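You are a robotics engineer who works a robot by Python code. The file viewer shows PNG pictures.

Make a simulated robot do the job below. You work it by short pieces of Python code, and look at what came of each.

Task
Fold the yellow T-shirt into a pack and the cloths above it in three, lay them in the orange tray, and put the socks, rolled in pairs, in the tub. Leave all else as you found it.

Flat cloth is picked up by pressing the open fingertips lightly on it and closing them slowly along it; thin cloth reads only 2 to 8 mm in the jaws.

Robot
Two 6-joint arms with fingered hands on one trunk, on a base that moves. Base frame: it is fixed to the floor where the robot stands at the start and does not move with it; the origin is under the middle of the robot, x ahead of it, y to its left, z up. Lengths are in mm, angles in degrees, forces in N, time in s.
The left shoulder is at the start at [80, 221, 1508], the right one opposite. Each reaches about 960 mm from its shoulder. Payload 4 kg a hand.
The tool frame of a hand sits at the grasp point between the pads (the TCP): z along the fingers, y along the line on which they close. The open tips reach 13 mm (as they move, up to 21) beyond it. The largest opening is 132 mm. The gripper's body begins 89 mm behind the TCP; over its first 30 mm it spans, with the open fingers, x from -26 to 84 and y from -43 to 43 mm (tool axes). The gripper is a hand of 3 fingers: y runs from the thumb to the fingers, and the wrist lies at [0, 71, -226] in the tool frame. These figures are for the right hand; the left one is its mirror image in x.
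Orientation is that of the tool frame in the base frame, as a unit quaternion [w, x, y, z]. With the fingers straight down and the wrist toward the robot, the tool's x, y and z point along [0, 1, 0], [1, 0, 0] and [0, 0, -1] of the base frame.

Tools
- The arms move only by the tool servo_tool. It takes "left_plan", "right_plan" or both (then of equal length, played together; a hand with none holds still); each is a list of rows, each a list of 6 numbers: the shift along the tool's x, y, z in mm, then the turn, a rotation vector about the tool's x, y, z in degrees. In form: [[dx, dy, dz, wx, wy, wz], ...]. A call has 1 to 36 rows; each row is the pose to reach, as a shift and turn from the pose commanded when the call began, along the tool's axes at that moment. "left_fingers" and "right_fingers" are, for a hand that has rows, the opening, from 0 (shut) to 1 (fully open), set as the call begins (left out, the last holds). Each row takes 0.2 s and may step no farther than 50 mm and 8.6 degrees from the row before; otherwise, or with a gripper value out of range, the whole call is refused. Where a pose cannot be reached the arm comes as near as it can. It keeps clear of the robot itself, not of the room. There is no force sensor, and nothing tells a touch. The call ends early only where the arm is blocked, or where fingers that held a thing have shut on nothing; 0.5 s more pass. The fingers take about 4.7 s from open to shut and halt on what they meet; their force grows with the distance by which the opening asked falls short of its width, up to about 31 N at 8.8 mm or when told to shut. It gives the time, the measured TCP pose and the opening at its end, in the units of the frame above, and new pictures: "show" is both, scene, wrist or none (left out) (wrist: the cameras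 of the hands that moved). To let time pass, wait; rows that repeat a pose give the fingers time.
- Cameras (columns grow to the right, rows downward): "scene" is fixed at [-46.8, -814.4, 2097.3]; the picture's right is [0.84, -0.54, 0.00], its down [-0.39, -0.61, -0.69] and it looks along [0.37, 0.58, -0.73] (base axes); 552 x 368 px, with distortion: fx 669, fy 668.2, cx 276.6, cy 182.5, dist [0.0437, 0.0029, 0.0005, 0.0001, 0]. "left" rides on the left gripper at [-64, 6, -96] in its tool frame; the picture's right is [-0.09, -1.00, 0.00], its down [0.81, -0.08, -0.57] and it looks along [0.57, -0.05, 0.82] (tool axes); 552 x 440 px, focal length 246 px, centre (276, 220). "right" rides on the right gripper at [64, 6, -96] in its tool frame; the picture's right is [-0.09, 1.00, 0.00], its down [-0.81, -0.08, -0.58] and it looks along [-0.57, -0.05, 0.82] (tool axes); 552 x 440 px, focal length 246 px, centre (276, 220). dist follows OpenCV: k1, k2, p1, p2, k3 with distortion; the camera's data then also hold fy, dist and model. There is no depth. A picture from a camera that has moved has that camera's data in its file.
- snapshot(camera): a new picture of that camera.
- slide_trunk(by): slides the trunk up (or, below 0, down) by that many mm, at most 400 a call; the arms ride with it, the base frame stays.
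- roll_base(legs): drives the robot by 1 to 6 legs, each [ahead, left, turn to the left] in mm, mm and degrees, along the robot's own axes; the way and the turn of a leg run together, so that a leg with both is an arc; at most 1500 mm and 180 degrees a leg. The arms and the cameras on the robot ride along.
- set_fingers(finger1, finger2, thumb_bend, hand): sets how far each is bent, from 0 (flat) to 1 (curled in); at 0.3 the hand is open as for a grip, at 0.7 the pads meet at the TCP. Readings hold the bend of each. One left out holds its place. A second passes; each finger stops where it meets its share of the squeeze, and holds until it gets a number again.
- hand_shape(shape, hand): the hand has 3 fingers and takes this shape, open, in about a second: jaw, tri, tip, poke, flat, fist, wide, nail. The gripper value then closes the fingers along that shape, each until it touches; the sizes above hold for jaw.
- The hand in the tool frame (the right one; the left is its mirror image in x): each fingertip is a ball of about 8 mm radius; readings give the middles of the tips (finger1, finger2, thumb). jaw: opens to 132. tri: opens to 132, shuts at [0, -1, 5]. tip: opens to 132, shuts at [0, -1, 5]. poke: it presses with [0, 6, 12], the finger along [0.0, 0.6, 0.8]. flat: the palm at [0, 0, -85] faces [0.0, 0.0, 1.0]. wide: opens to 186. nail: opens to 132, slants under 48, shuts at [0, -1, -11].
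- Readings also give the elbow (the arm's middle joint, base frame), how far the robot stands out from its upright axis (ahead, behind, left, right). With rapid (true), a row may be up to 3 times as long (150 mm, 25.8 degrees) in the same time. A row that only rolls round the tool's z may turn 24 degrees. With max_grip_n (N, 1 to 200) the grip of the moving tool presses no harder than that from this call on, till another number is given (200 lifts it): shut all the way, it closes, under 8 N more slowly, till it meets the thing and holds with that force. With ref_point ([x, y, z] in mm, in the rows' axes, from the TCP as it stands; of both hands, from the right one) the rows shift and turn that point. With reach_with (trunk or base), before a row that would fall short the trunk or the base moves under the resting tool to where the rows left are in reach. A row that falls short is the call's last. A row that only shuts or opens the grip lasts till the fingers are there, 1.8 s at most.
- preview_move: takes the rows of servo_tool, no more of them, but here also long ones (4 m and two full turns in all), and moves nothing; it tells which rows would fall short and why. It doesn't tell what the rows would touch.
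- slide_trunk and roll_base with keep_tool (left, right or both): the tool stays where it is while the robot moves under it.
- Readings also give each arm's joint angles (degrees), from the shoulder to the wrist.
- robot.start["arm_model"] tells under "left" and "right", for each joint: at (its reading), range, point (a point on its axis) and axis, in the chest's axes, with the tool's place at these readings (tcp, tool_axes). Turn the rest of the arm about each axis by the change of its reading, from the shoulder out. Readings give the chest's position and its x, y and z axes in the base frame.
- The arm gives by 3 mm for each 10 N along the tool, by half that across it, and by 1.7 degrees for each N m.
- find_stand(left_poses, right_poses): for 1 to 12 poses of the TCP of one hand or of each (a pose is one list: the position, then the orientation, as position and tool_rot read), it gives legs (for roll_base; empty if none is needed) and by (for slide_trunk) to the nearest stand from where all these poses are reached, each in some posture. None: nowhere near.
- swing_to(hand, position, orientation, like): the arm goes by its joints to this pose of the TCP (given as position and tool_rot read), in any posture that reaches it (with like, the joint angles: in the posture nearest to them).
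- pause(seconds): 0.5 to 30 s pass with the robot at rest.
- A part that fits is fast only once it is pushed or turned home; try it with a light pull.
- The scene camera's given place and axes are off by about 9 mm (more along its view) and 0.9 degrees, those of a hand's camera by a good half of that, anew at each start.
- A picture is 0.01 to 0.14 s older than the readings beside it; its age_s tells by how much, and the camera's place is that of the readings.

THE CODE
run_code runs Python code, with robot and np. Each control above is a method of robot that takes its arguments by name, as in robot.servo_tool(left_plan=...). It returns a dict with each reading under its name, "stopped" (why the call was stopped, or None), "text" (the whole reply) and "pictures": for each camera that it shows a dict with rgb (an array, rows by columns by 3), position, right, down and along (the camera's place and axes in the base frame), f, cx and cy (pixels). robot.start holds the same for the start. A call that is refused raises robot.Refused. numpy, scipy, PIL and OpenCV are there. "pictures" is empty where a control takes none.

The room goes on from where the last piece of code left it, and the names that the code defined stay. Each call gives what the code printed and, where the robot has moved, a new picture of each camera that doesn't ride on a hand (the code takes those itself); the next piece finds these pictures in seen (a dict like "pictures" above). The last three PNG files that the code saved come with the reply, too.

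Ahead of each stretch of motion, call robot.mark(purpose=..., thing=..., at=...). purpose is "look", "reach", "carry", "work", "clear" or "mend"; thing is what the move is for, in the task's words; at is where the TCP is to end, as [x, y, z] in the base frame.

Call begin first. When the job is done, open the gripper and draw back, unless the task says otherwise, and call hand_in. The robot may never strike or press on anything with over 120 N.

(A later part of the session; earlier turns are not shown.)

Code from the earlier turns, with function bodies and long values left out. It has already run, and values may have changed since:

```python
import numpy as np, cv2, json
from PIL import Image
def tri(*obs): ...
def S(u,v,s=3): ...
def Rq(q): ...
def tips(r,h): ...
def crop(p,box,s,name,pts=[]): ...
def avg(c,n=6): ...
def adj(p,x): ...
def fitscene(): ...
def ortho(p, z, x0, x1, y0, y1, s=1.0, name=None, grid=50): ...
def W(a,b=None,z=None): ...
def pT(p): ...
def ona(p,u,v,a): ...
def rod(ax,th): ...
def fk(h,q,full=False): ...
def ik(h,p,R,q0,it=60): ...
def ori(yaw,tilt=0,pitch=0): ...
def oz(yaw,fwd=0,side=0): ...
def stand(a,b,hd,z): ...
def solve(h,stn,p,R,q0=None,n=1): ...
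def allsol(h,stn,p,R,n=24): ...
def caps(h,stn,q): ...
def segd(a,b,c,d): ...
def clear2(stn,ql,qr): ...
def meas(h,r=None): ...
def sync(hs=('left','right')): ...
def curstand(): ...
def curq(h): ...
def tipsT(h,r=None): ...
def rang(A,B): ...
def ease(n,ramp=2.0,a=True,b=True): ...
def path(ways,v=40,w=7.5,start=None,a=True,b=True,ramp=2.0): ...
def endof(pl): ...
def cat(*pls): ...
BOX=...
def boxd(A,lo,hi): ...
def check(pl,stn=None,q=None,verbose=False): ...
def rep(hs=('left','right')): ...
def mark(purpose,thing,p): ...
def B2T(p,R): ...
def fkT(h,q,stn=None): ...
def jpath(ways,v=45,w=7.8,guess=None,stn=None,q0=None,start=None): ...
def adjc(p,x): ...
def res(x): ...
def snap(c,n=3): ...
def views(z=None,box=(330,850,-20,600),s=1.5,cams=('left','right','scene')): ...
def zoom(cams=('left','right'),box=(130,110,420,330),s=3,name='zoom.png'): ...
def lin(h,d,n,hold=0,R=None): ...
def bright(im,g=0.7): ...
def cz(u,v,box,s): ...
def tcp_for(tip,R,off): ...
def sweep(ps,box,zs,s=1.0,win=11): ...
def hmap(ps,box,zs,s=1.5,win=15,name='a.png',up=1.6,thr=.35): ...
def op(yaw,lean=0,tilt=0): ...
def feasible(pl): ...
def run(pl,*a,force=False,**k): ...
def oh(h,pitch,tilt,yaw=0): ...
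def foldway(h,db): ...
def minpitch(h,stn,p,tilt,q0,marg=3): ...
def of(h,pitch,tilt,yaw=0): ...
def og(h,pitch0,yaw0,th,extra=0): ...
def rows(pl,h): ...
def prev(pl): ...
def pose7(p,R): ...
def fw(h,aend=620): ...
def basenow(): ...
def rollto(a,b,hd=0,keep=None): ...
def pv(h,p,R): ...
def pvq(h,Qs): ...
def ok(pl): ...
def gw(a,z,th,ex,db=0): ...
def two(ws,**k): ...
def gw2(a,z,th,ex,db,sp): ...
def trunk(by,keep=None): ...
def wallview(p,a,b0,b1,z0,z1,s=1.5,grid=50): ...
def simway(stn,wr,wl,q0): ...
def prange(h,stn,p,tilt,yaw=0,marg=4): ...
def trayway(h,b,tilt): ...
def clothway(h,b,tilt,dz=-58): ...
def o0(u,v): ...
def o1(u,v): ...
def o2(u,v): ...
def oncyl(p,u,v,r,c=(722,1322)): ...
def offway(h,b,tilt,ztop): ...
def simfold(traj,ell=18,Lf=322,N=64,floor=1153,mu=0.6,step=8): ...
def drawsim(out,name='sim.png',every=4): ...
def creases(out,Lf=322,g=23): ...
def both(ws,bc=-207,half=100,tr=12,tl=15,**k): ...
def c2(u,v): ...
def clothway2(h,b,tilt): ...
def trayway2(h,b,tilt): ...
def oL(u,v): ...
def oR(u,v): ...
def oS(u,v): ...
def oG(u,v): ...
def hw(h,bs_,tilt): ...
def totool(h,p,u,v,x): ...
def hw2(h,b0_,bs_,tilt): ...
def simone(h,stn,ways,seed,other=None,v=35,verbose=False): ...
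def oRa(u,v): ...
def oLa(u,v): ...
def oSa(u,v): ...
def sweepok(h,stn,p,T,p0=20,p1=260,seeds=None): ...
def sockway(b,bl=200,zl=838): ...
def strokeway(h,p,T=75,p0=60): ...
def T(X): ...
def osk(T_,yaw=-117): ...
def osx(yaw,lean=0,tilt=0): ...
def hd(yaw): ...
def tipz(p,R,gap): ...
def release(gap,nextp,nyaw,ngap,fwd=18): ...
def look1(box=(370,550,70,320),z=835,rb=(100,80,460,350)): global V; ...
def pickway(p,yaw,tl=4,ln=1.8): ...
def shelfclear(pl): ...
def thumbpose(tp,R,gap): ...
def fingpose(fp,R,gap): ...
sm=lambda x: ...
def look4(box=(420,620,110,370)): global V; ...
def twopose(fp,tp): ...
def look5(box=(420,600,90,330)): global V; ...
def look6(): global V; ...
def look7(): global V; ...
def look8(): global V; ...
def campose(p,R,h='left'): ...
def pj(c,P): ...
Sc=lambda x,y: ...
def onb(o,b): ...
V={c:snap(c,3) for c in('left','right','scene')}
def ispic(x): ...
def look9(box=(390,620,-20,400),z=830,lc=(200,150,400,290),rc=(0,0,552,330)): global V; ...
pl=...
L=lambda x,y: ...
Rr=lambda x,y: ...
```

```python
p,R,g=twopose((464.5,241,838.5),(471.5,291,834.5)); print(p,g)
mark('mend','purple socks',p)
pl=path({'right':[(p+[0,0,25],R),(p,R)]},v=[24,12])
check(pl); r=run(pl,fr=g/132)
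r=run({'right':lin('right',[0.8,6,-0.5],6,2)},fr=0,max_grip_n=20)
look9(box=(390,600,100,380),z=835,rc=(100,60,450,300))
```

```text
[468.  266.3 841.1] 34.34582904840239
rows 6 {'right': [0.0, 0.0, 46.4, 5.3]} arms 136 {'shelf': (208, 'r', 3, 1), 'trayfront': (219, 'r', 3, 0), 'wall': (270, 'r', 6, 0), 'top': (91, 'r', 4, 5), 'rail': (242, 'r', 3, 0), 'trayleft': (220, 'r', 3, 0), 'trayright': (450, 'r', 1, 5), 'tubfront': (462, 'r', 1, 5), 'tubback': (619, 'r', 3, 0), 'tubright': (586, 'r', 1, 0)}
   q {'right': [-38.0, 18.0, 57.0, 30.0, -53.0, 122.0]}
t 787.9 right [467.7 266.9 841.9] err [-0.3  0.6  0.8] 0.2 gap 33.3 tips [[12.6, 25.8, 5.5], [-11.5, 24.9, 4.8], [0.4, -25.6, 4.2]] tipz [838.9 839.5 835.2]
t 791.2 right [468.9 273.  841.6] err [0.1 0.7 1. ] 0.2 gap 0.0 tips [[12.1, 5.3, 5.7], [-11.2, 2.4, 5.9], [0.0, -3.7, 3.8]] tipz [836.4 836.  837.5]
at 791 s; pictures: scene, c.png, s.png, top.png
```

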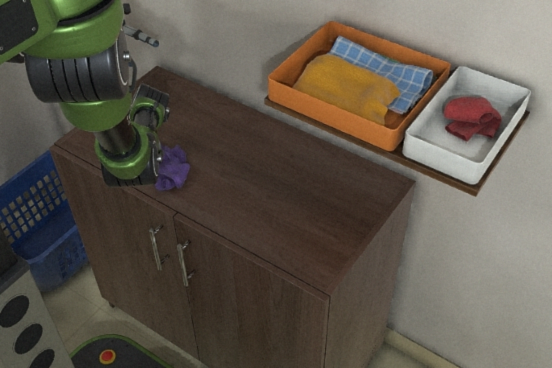

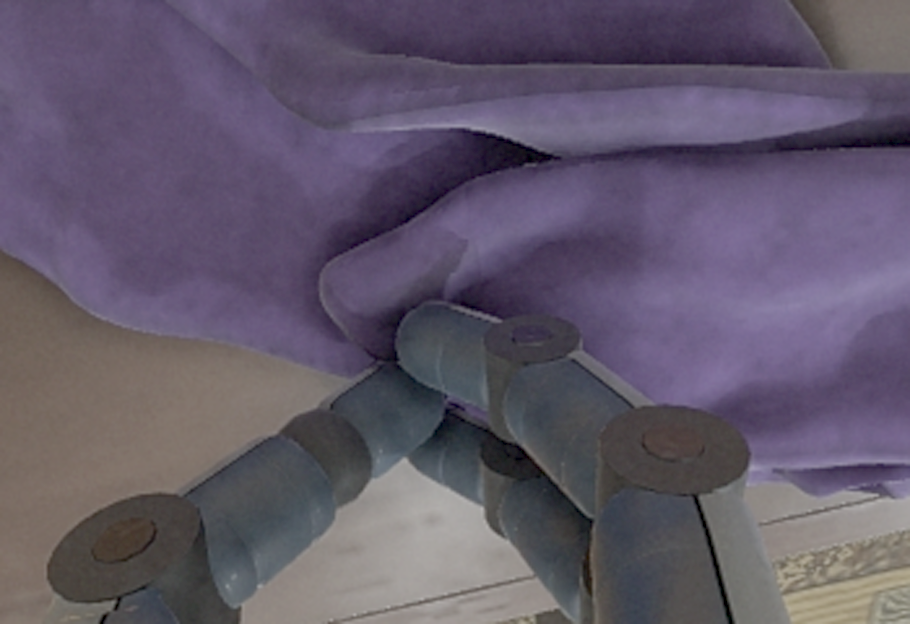

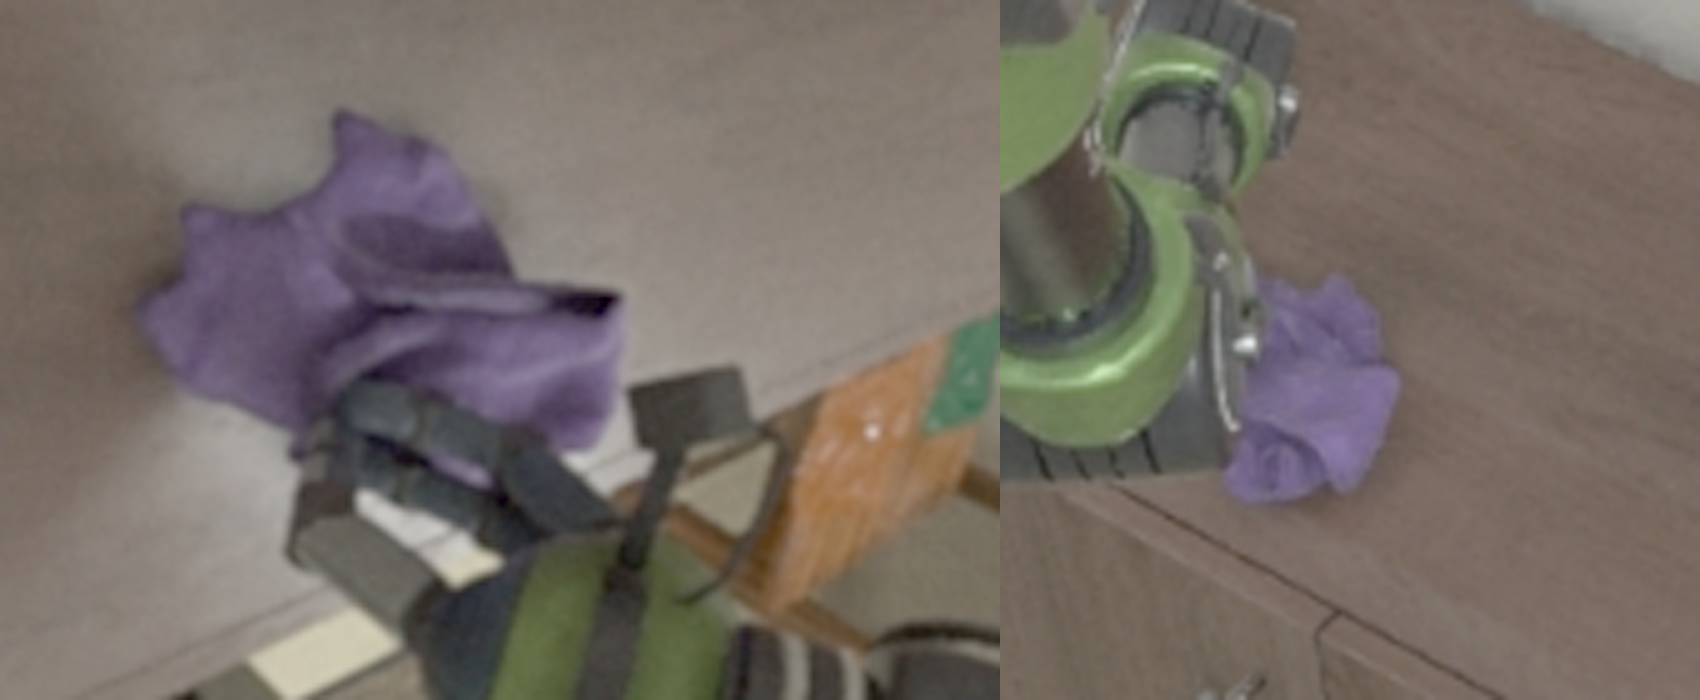

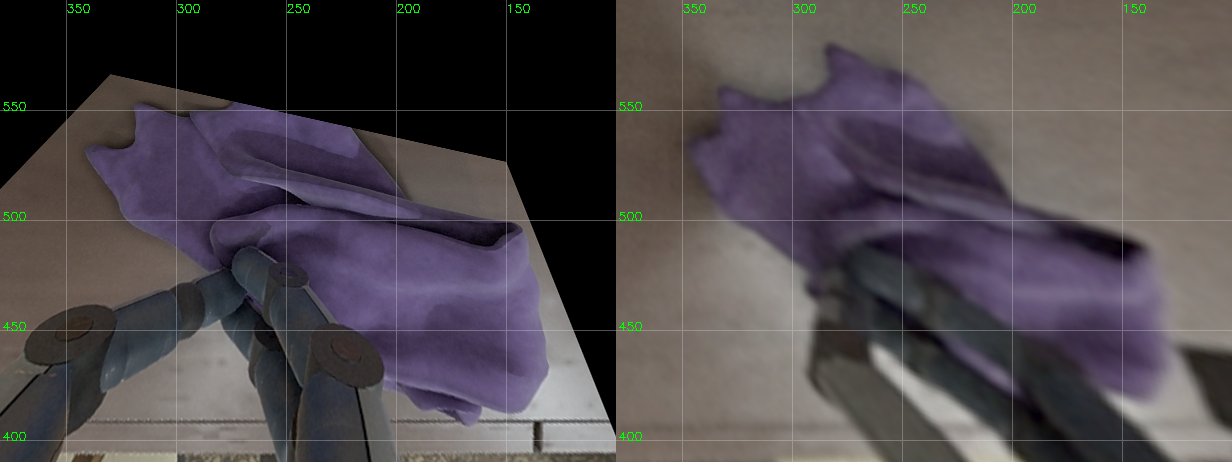

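```python
mark('mend','purple socks',(465,215,985))
pl=path({'right':[((468,268,875),osx(-97,4,0)),((465,215,985),osx(-92,0,0))]},v=28)
check(pl); r=run(pl)
look9(box=(390,600,100,380),z=830,rc=(50,0,500,300))
```

```text
rows 7 {'right': [0.0, 0.0, 35.1, 7.3]} arms 145 {'shelf': (144, 'r', 3, 6), 'trayfront': (147, 'r', 3, 6), 'wall': (272, 'r', 6, 0), 'top': (102, 'r', 4, 0), 'rail': (208, 'r', 3, 6), 'trayleft': (149, 'r', 3, 6), 'trayright': (422, 'r', 1, 6), 'tubfront': (435, 'r', 1, 6), 'tubback': (557, 'r', 3, 6), 'tubright': (567, 'r', 1, 6)}
   q {'right': [-30.0, 8.0, 94.0, 34.0, -80.0, 122.0]}
t 793.2 right [464.8 215.4 985.8] err [-0.2  0.4  0.8] 0.1 gap 0.0 tips [[12.1, 5.3, 5.7], [-11.2, 2.4, 5.9], [0.0, -3.7, 3.8]] tipz [980.1 979.9 982. ]
at 793 s; pictures: scene, c.png, s.png, top.png
```

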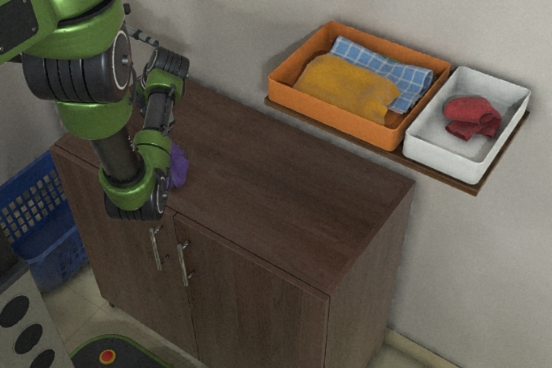

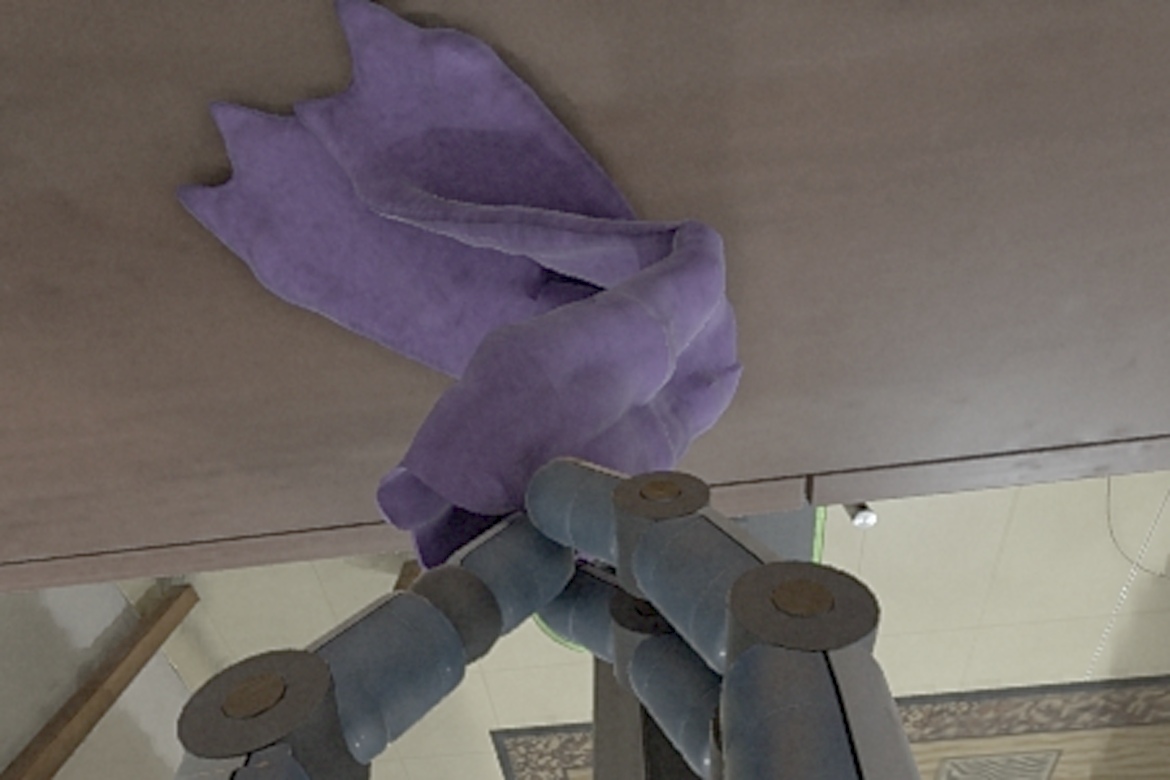

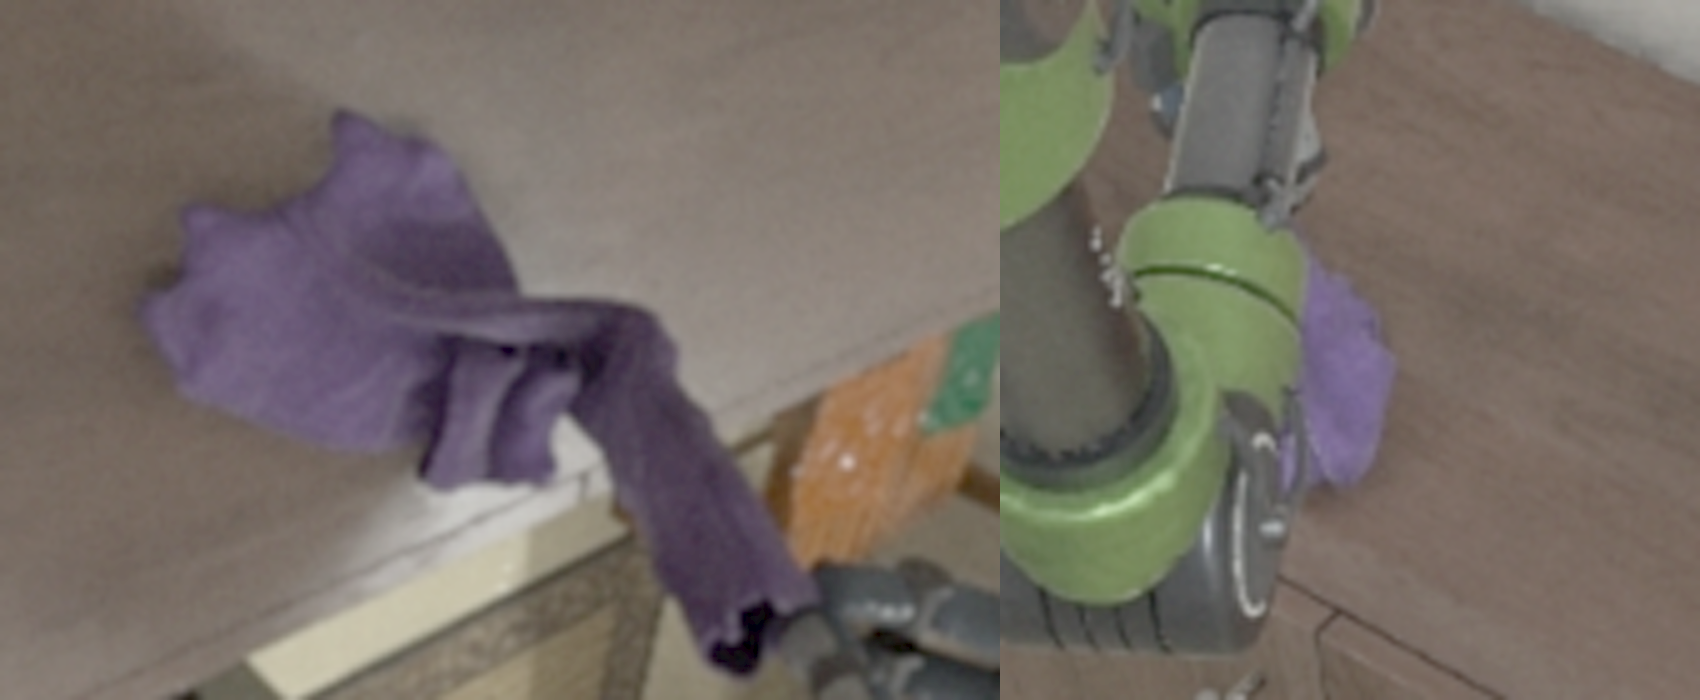

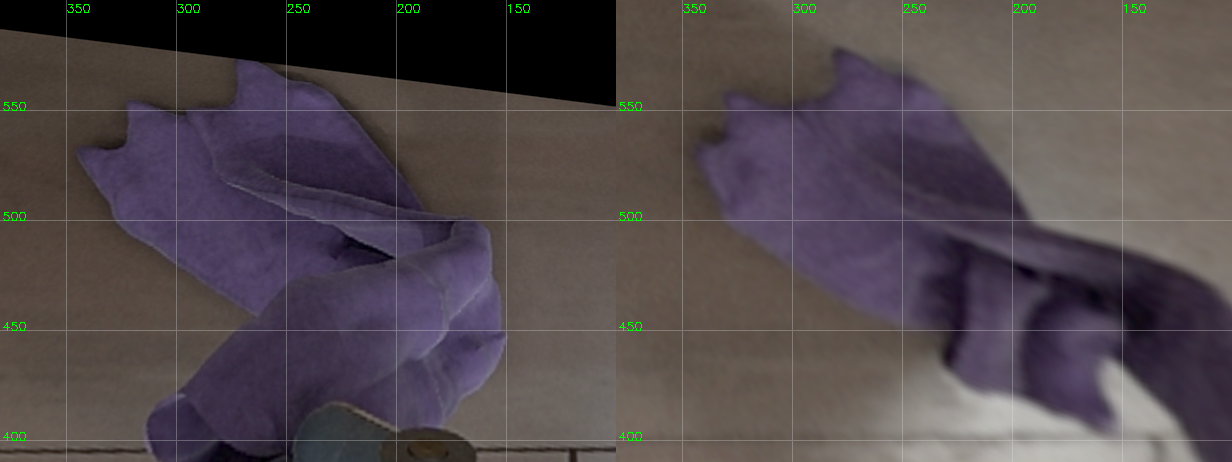

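```python
stn=curstand(); qL=curq('left')
def clr(q,h='right'):
    best=(999,'')
    for j,(a,b,r_) in enumerate(caps(h,stn,q)):
        A=a+(b-a)*np.linspace(0,1,10)[:,None]
        for k in BOX:
            if k=='top': continue
            dd=boxd(A,*BOX[k])-r_
            if dd<best[0]: best=(round(dd),k[:5],j)
    return best
for (a_,b_) in [(440,-100),(440,-40),(440,20),(480,40),(520,70),(560,100),(480,100),(520,130)]:
    row=[]
    for yaw in (-70,-90,-105,-120,-142):
        q=curq('right'); mx=None
        for lean in range(0,64,4):
            q,e,ea=solve('right',stn,(a_,b_,862),osx(yaw,lean,0),q)
            if e>1 or ea>.5: break
            mx=lean; qm=q
        q=curq('right')
        for lean in (0,-14,-28): q,e,ea=solve('right',stn,(a_,b_,845),osx(yaw,lean,0),q)
        row.append((yaw,mx,round(e),clr(q)[0]))
    print((a_,b_),row)
```

```text
(440, -100) [(-70, 60, 0, 55), (-90, 60, 0, 83), (-105, 60, 0, 117), (-120, 60, 0, 152), (-142, 60, 0, 187)]
(440, -40) [(-70, 60, 0, 54), (-90, 60, 0, 84), (-105, 60, 0, 117), (-120, 60, 0, 153), (-142, 60, 0, 187)]
(440, 20) [(-70, 60, 0, 54), (-90, 60, 0, 85), (-105, 60, 0, 118), (-120, 60, 0, 153), (-142, 60, 0, 189)]
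(480, 40) [(-70, 60, 0, 47), (-90, 60, 0, 60), (-105, 60, 0, 87), (-120, 56, 0, 119), (-142, 52, 0, 162)]
(520, 70) [(-70, 60, 3, 15), (-90, 56, 0, 46), (-105, 48, 0, 61), (-120, 44, 0, 88), (-142, 40, 0, 128)]
(560, 100) [(-70, 56, 34, 6), (-90, 44, 0, 43), (-105, 36, 0, 46), (-120, 32, 0, 61), (-142, 32, 0, 102)]
(480, 100) [(-70, 60, 0, 47), (-90, 60, 0, 60), (-105, 52, 0, 88), (-120, 48, 0, 120), (-142, 44, 0, 167)]
(520, 130) [(-70, 56, 3, 18), (-90, 48, 0, 47), (-105, 40, 0, 63), (-120, 40, 0, 93), (-142, 36, 0, 144)]
at 793 s; pictures: none, as the robot has not moved
```

```python
mark('mend','purple socks',(560,135,1165))
pl=path({'right':[((490,215,1080),osx(-98,0,0)),((530,190,1160),osx(-108,-4,0)),((566,135,1165),osx(-114,-8,0))]},v=[34,30,22])
check(pl)
if ok(pl): r=run(pl)
V={c:snap(c,3) for c in('right','left','scene')}
Image.fromarray(bright(np.hstack([crop(V['right'],(100,0,400,270),3.3,'c.png'),crop(V['scene'],(130,40,265,175),6.6,'c.png')]),.6)).save('c.png')
Image.fromarray(bright(crop(V['left'],(220,120,520,320),4.5,'s.png'),.55)).save('s.png')
```

```text
rows 11 {'right': [0.0, 0.0, 20.6, 3.8]} arms 191 {'shelf': (144, 'r', 5, 10), 'trayfront': (120, 'r', 2, 10), 'wall': (188, 'r', 6, 10), 'top': (248, 'r', 4, 0), 'rail': (79, 'r', 6, 10), 'trayleft': (124, 'r', 2, 10), 'trayright': (349, 'r', 1, 10), 'tubfront': (363, 'r', 1, 10), 'tubback': (460, 'r', 3, 10), 'tubright': (503, 'r', 1, 10)}
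   q {'right': [-14.0, 18.0, 109.0, 36.0, -92.0, 142.0]}
t 795.9 right [ 566.   135.5 1166. ] err [-0.   0.5  1. ] 0.2 gap 0.0 tips [[12.1, 5.3, 5.7], [-11.2, 2.4, 5.9], [0.0, -3.7, 3.8]] tipz [1159.6 1159.8 1162.7]
at 797 s; pictures: scene, c.png, s.png
```

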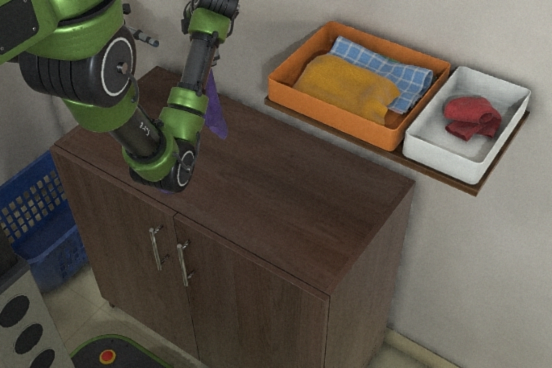

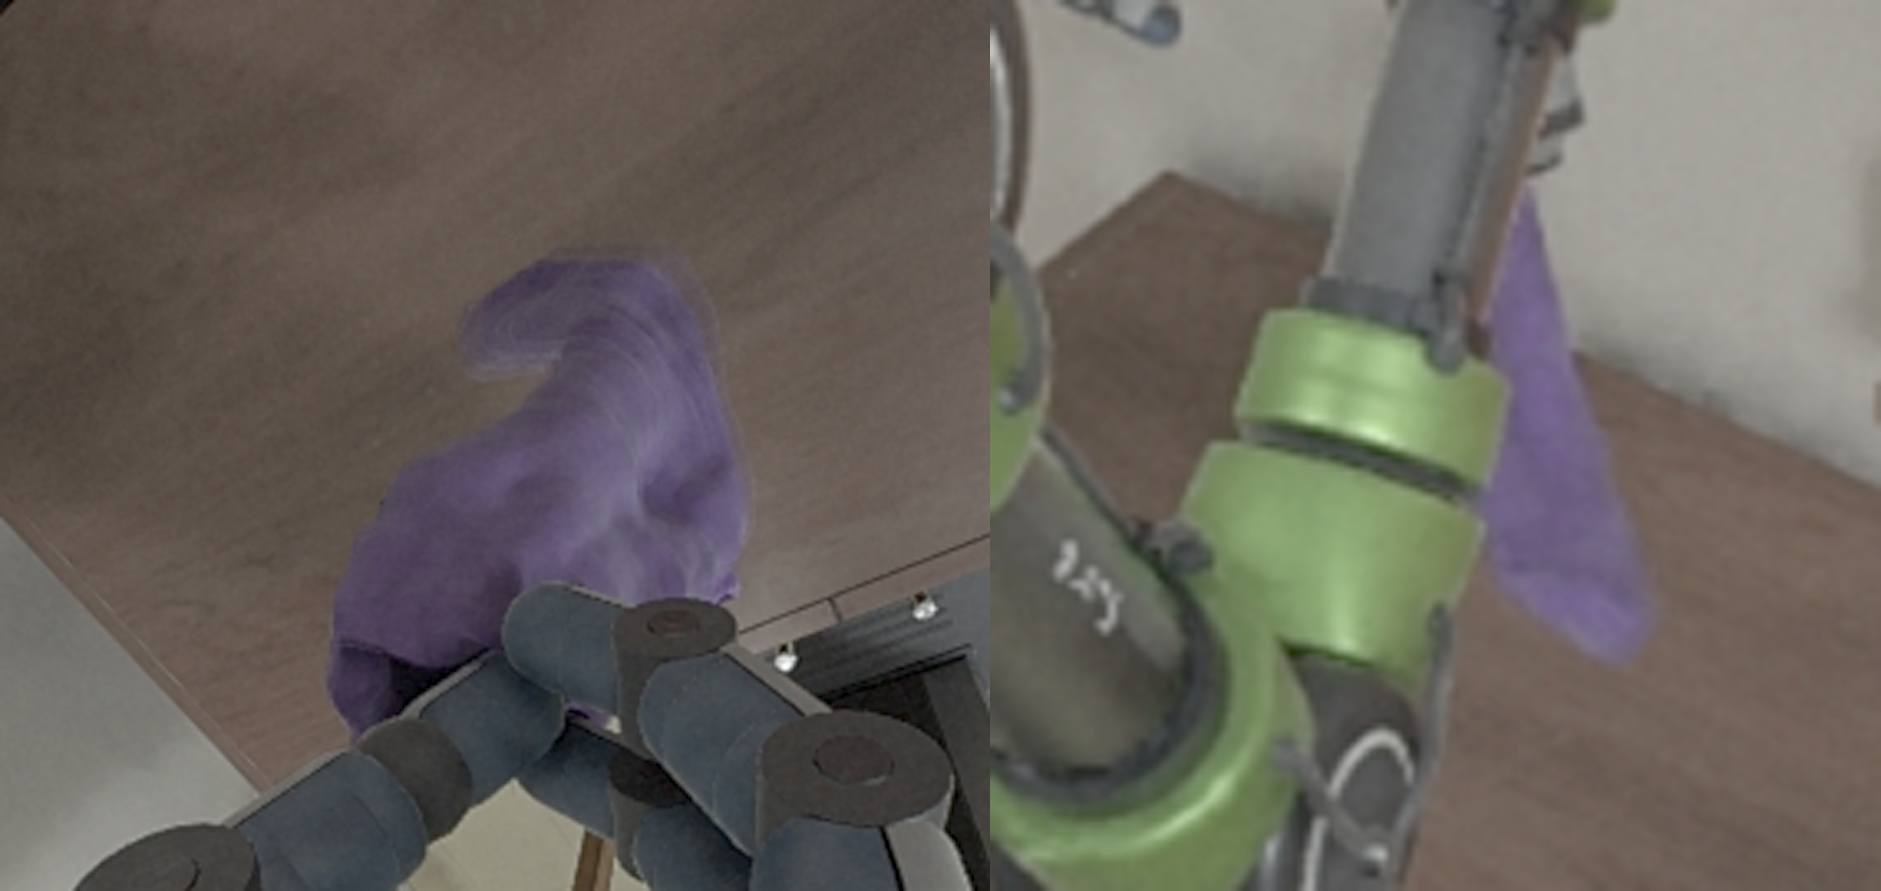

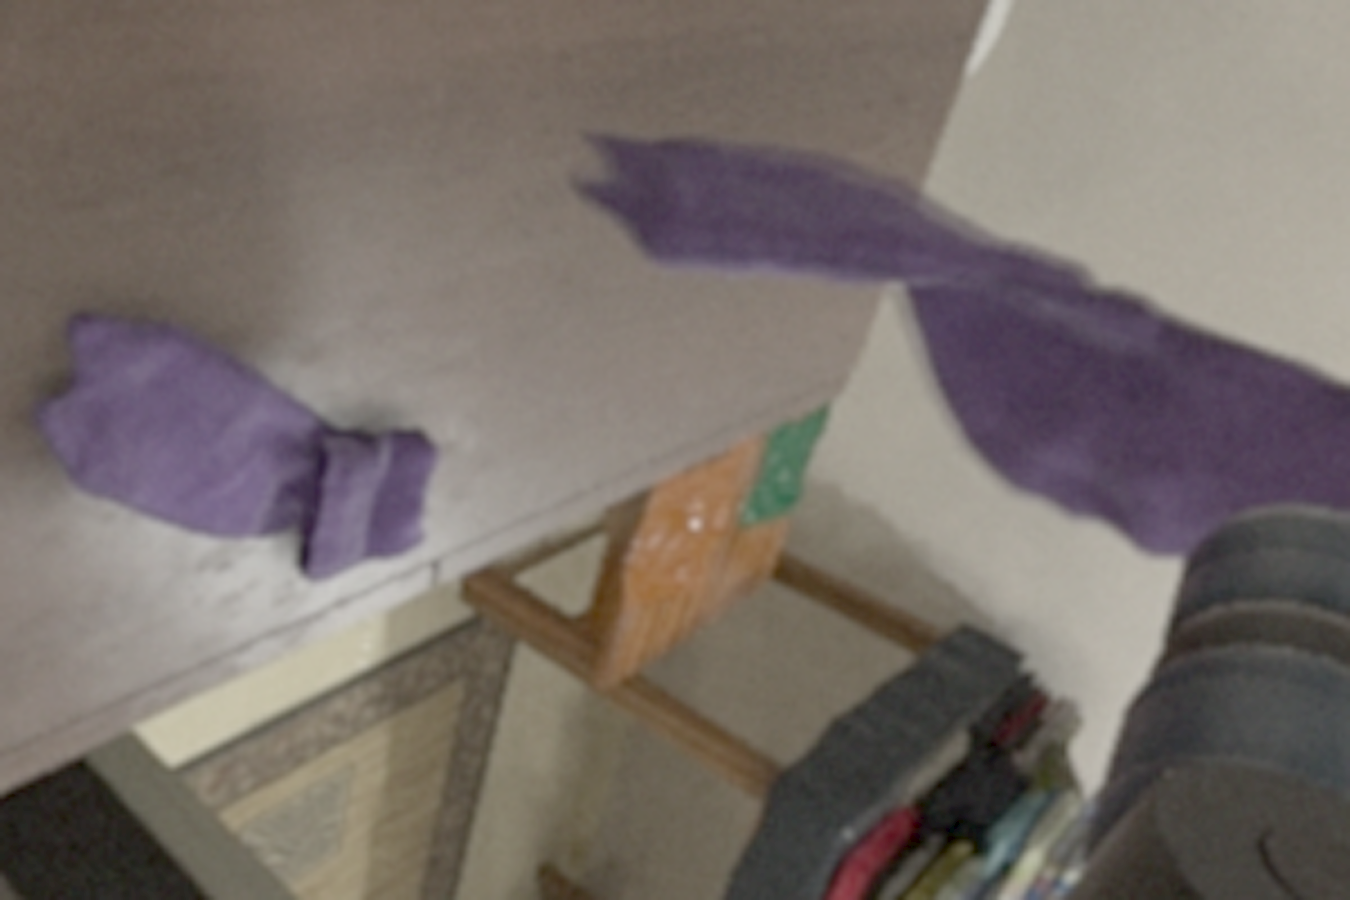

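```python
V={c:snap(c,3) for c in('right','left','scene')}
Image.fromarray(bright(np.hstack([crop(V['right'],(190,50,350,230),5,'c.png'),crop(V['scene'],(180,55,260,145),10,'c.png')]),.55)).save('c.png')
Image.fromarray(bright(crop(V['left'],(330,130,552,270),7,'s.png'),.5)).save('s.png')
```

```text
at 800 s; pictures: c.png, s.png
```

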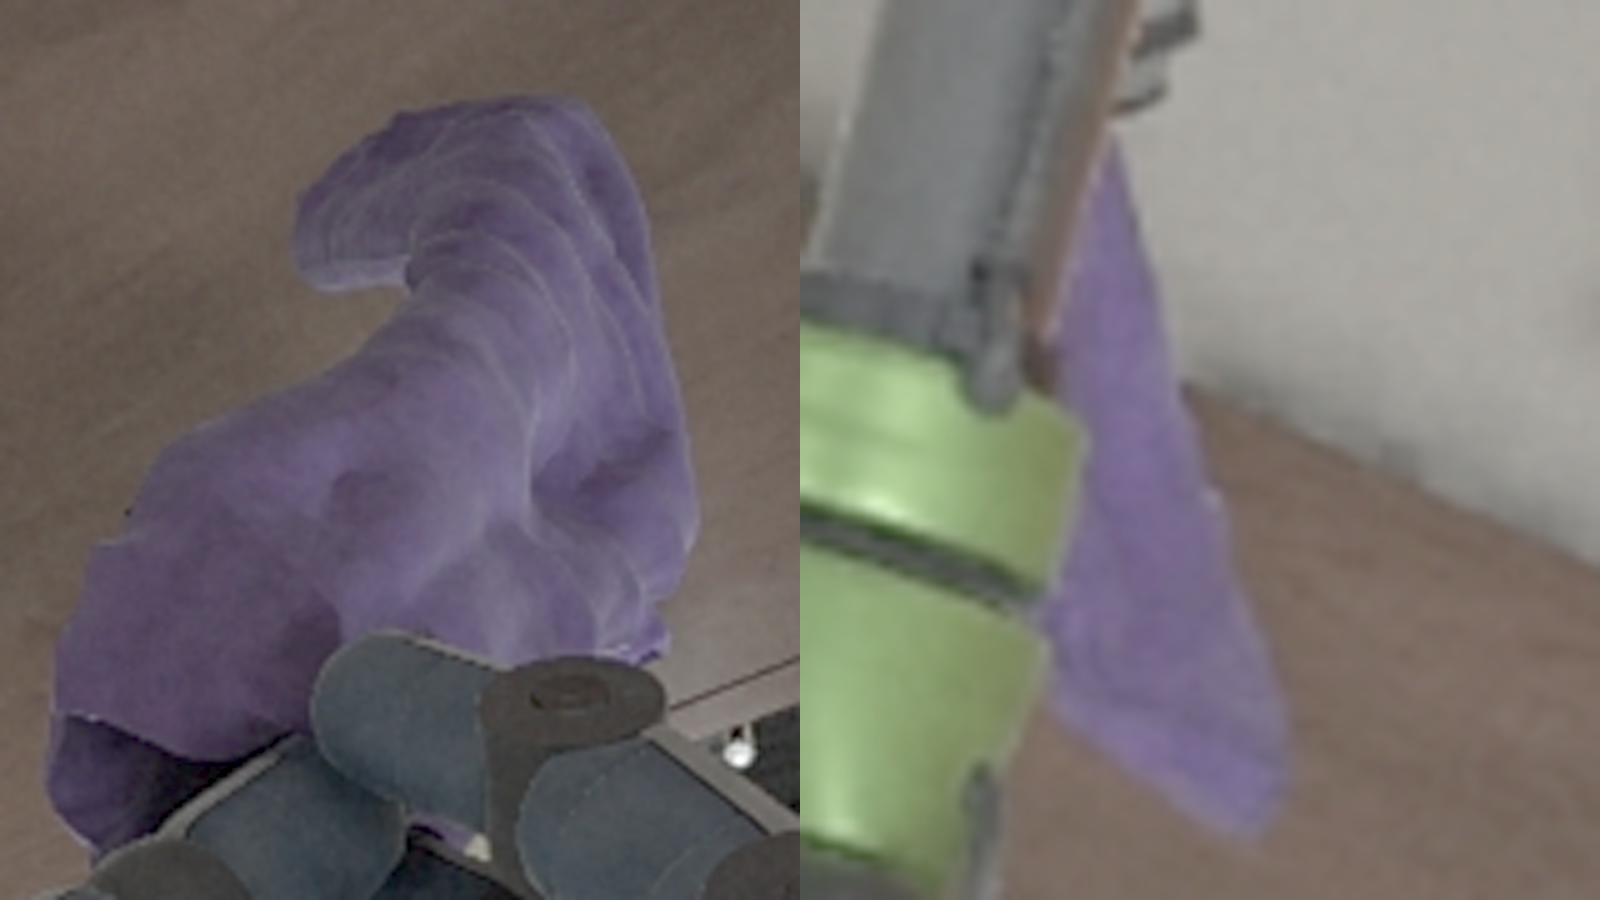

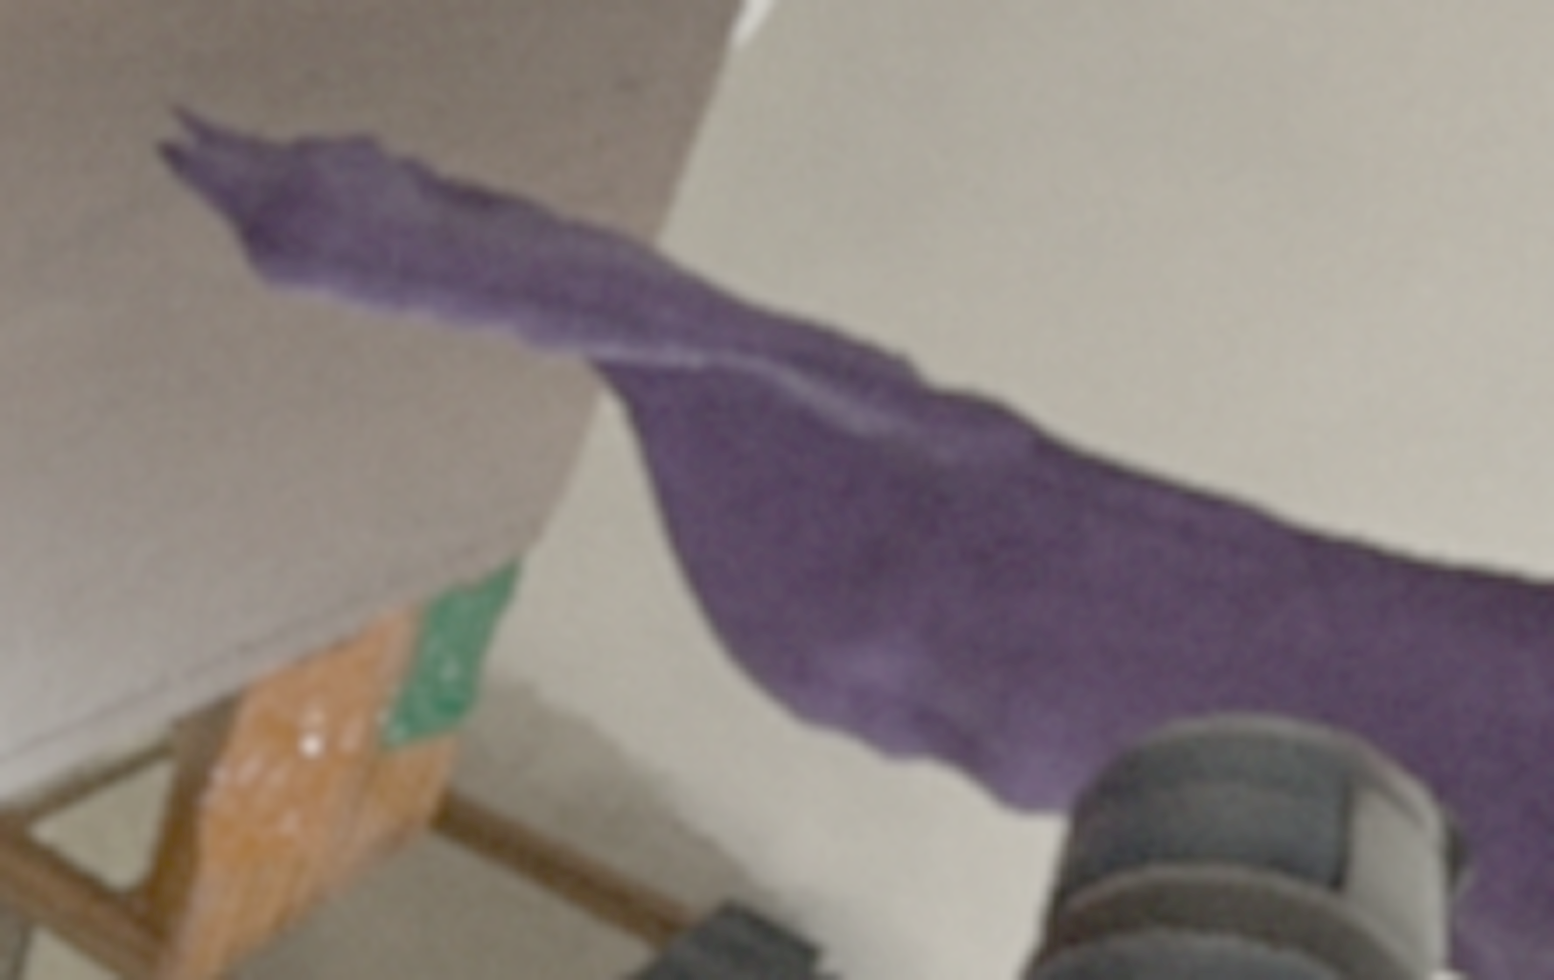

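```python
V={c:snap(c,1) for c in('right','left','scene')}
Image.fromarray(bright(np.hstack([crop(V['right'],(190,50,350,230),5,'c.png'),crop(V['scene'],(180,55,260,145),10,'c.png')]),.55)).save('c.png')
Image.fromarray(bright(crop(V['left'],(330,130,552,270),7,'s.png'),.5)).save('s.png')
L=lambda x,y:(V['left'],330+x/7-.5,130+y/7-.5)
Rr=lambda x,y:(V['right'],190+x/5-.5,50+y/5-.5)
Sc=lambda x,y:(V['scene'],180+(x-800)/10-.5,55+y/10-.5)
print(tri(L(160,148),Sc(1245,838)),tri(L(175,105),Sc(1290,770)),tri(L(265,278),Rr(310,280)),tri(L(175,105),Rr(400,110)),tri(L(160,148),Rr(400,110)))
for P in [(570,200,1125),(520,100,1125),(470,30,1125)]:
  for lean in (-30,-15,0,15):
    for tilt in (-20,0,20):
        q=curq('right'); mn=None
        for yaw in range(-114,-230,-4):
            q,e,ea=solve('right',stn,P,osx(yaw,lean,tilt),q)
            if e>1 or ea>.5: break
            mn=(yaw,q.round().tolist())
        print(P,lean,tilt,mn)
```

```text
(array([614.1, 143.3, 875.8]), [8.0, 8.0]) (array([629.6, 145.4, 882.5]), [14.0, 14.0]) (array([599. , 184.8, 927.2]), [1.1, 1.1]) (array([620.4, 154.1, 879.1]), [1.7, 1.7]) (array([615.9, 155.1, 879. ]), [6.3, 6.3])
(570, 200, 1125) -30 -20 (-154, [-19.0, 3.0, 111.0, 30.0, -47.0, 169.0])
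(570, 200, 1125) -30 0 (-146, [-27.0, 2.0, 113.0, 9.0, -46.0, 172.0])
(570, 200, 1125) -30 20 (-134, [-33.0, 0.0, 113.0, -5.0, -41.0, 167.0])
(570, 200, 1125) -15 -20 (-146, [-18.0, 13.0, 104.0, 31.0, -68.0, 170.0])
(570, 200, 1125) -15 0 (-142, [-27.0, 11.0, 109.0, 10.0, -66.0, 169.0])
(570, 200, 1125) -15 20 (-138, [-36.0, 9.0, 109.0, -12.0, -62.0, 169.0])
(570, 200, 1125) 0 -20 (-138, [-19.0, 24.0, 93.0, 30.0, -84.0, 170.0])
(570, 200, 1125) 0 0 (-142, [-28.0, 21.0, 100.0, 6.0, -81.0, 171.0])
(570, 200, 1125) 0 20 (-142, [-37.0, 19.0, 101.0, -15.0, -78.0, 170.0])
(570, 200, 1125) 15 -20 (-134, [-21.0, 33.0, 80.0, 25.0, -94.0, 171.0])
(570, 200, 1125) 15 0 (-142, [-29.0, 30.0, 87.0, 4.0, -93.0, 172.0])
(570, 200, 1125) 15 20 (-146, [-37.0, 28.0, 87.0, -17.0, -90.0, 170.0])
(520, 100, 1125) -30 -20 (-162, [-9.0, -10.0, 124.0, 33.0, -48.0, 167.0])
(520, 100, 1125) -30 0 (-154, [-19.0, -11.0, 127.0, 9.0, -46.0, 171.0])
(520, 100, 1125) -30 20 (-142, [-27.0, -13.0, 127.0, -7.0, -42.0, 169.0])
(520, 100, 1125) -15 -20 (-154, [-8.0, 1.0, 120.0, 32.0, -71.0, 170.0])
(520, 100, 1125) -15 0 (-150, [-18.0, -1.0, 124.0, 10.0, -69.0, 170.0])
(520, 100, 1125) -15 20 (-146, [-30.0, -3.0, 124.0, -13.0, -64.0, 170.0])
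(520, 100, 1125) 0 -20 (-146, [-9.0, 11.0, 111.0, 31.0, -89.0, 171.0])
(520, 100, 1125) 0 0 (-150, [-20.0, 9.0, 117.0, 6.0, -87.0, 172.0])
(520, 100, 1125) 0 20 (-150, [-31.0, 7.0, 117.0, -16.0, -83.0, 170.0])
(520, 100, 1125) 15 -20 (-138, [-12.0, 21.0, 100.0, 27.0, -103.0, 170.0])
(520, 100, 1125) 15 0 (-146, [-21.0, 18.0, 107.0, 5.0, -100.0, 169.0])
(520, 100, 1125) 15 20 (-154, [-31.0, 16.0, 107.0, -18.0, -97.0, 170.0])
(470, 30, 1125) -30 -20 (-174, [-1.0, -23.0, 134.0, 29.0, -44.0, 170.0])
(470, 30, 1125) -30 0 (-162, [-12.0, -23.0, 136.0, 8.0, -44.0, 172.0])
(470, 30, 1125) -30 20 (-146, [-20.0, -25.0, 135.0, -2.0, -38.0, 164.0])
(470, 30, 1125) -15 -20 (-162, [2.0, -10.0, 131.0, 33.0, -72.0, 169.0])
(470, 30, 1125) -15 0 (-158, [-11.0, -12.0, 135.0, 9.0, -69.0, 170.0])
(470, 30, 1125) -15 20 (-150, [-24.0, -15.0, 135.0, -11.0, -63.0, 169.0])
(470, 30, 1125) 0 -20 (-154, [0.0, 2.0, 124.0, 31.0, -92.0, 172.0])
(470, 30, 1125) 0 0 (-154, [-12.0, -1.0, 129.0, 9.0, -89.0, 169.0])
(470, 30, 1125) 0 20 (-158, [-27.0, -3.0, 128.0, -18.0, -85.0, 172.0])
(470, 30, 1125) 15 -20 None
(470, 30, 1125) 15 0 (-154, [-14.0, 8.0, 120.0, 5.0, -104.0, 171.0])
(470, 30, 1125) 15 20 (-162, [-26.0, 7.0, 119.0, -19.0, -101.0, 171.0])
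at 800 s; pictures: c.png, s.png
```

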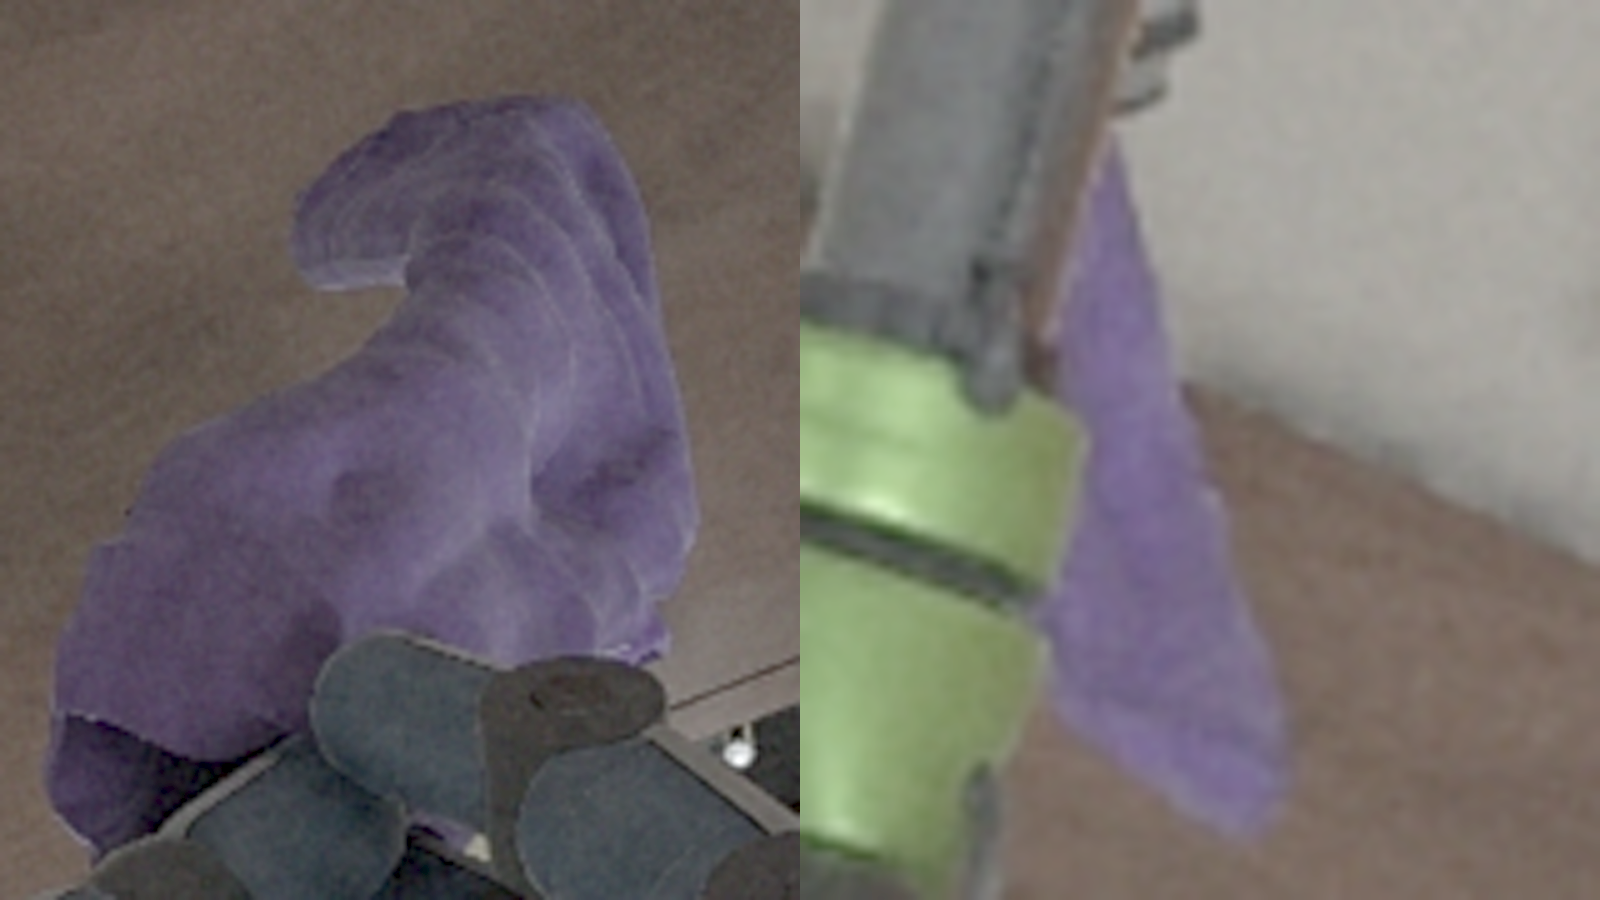

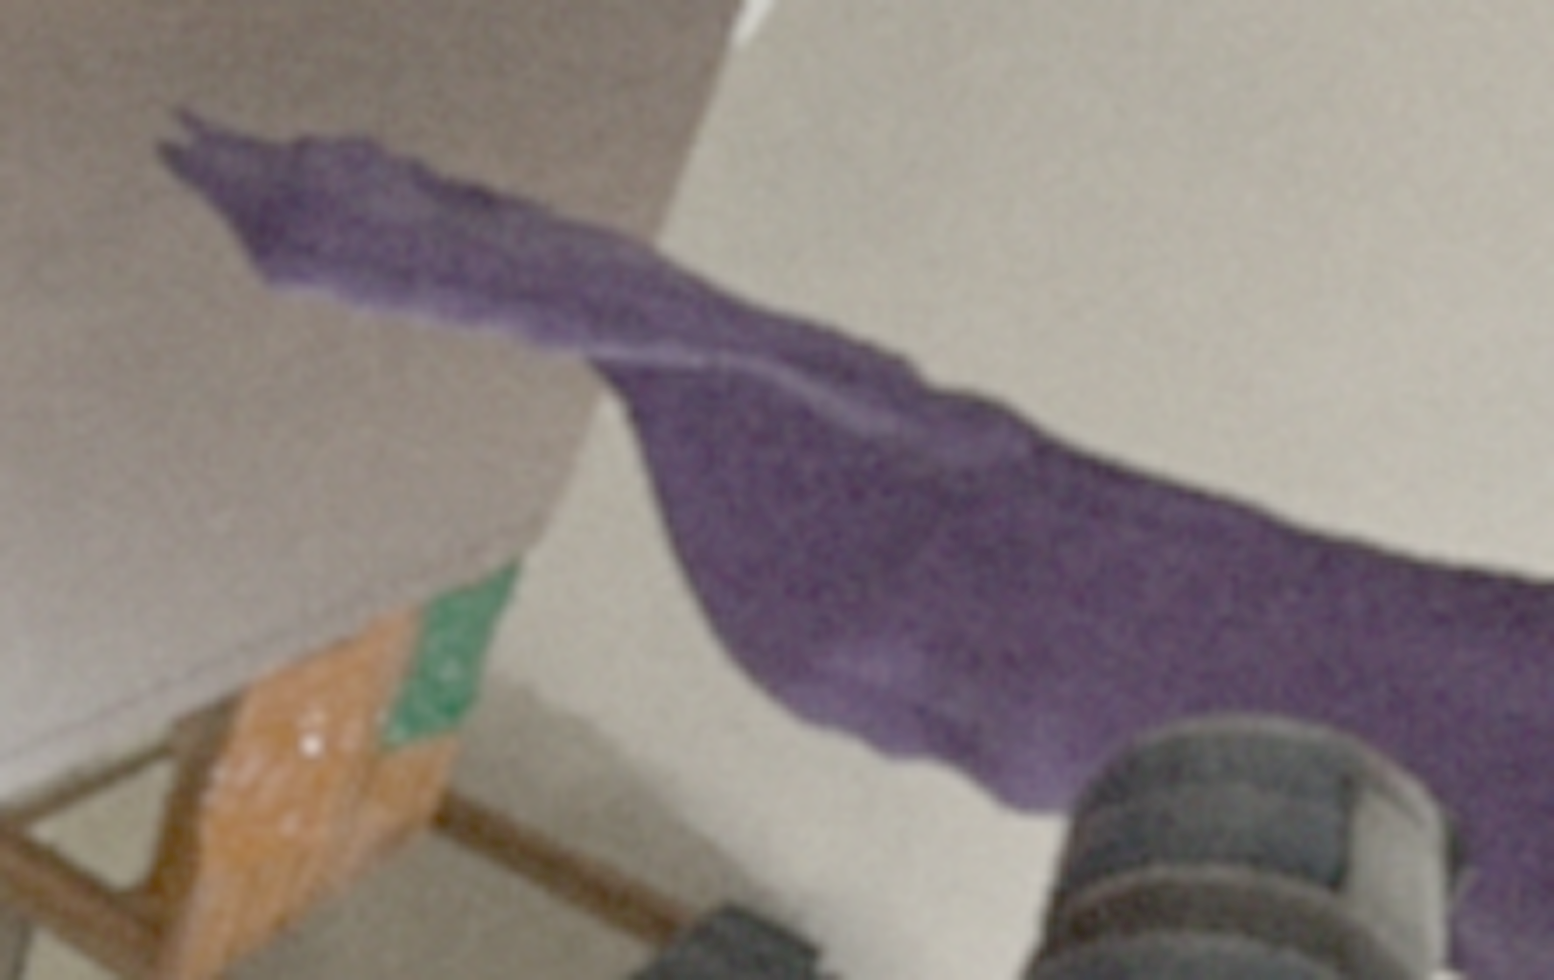

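```python
mark('mend','purple socks',(462,-176,838))
pl=path({'right':[((492,128,1140),osx(-106,-8,4)),((474,92,1082),osx(-102,-10,8)),((467,-10,975),osx(-100,-14,12)),((464,-115,876),osx(-95,-20,8)),((462,-176,838),osx(-92,-25,0))]},v=[30,24,30,30,22])
check(pl)
if ok(pl): r=run(pl)
def lookA(box=(380,640,-220,260),z=826,lc=(230,130,430,270),rc=(0,0,552,330),sc=(140,110,300,250)):
    global V
    V={c:snap(c,3) for c in('right','left','scene')}
    Image.fromarray(bright(crop(V['right'],rc,2.6,'c.png'),.55)).save('c.png')
    Image.fromarray(bright(np.hstack([crop(V['left'],lc,5,'s.png'),crop(V['scene'],sc,5,'s.png')]),.55)).save('s.png')
    Image.fromarray(bright(np.vstack([ortho(V[c],z,*box,2.2) for c in('right','left')]))).save('top.png')
lookA()
```

```text
rows 20 {'right': [0.0, 0.0, 10.7, 10.7]} arms 269 {'shelf': (28, 'r', 6, 9), 'trayfront': (48, 'r', 6, 9), 'wall': (203, 'r', 6, 0), 'top': (77, 'r', 4, 19), 'rail': (93, 'r', 6, 0), 'trayleft': (52, 'r', 6, 9), 'trayright': (100, 'r', 3, 19), 'tubfront': (104, 'r', 3, 19), 'tubback': (315, 'r', 3, 19), 'tubright': (200, 'r', 3, 19)}
   q {'right': [36.0, 21.0, 41.0, 51.0, -104.0, 49.0]}
t 804.9 right [ 462.6 -176.   838.1] err [0.6 0.  0.1] 0.3 gap 0.0 tips [[12.1, 5.3, 5.7], [-12.5, 0.4, 5.1], [0.0, -2.6, 3.2]] tipz [830.7 833.3 836.3]
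at 805 s; pictures: scene, c.png, s.png, top.png
```

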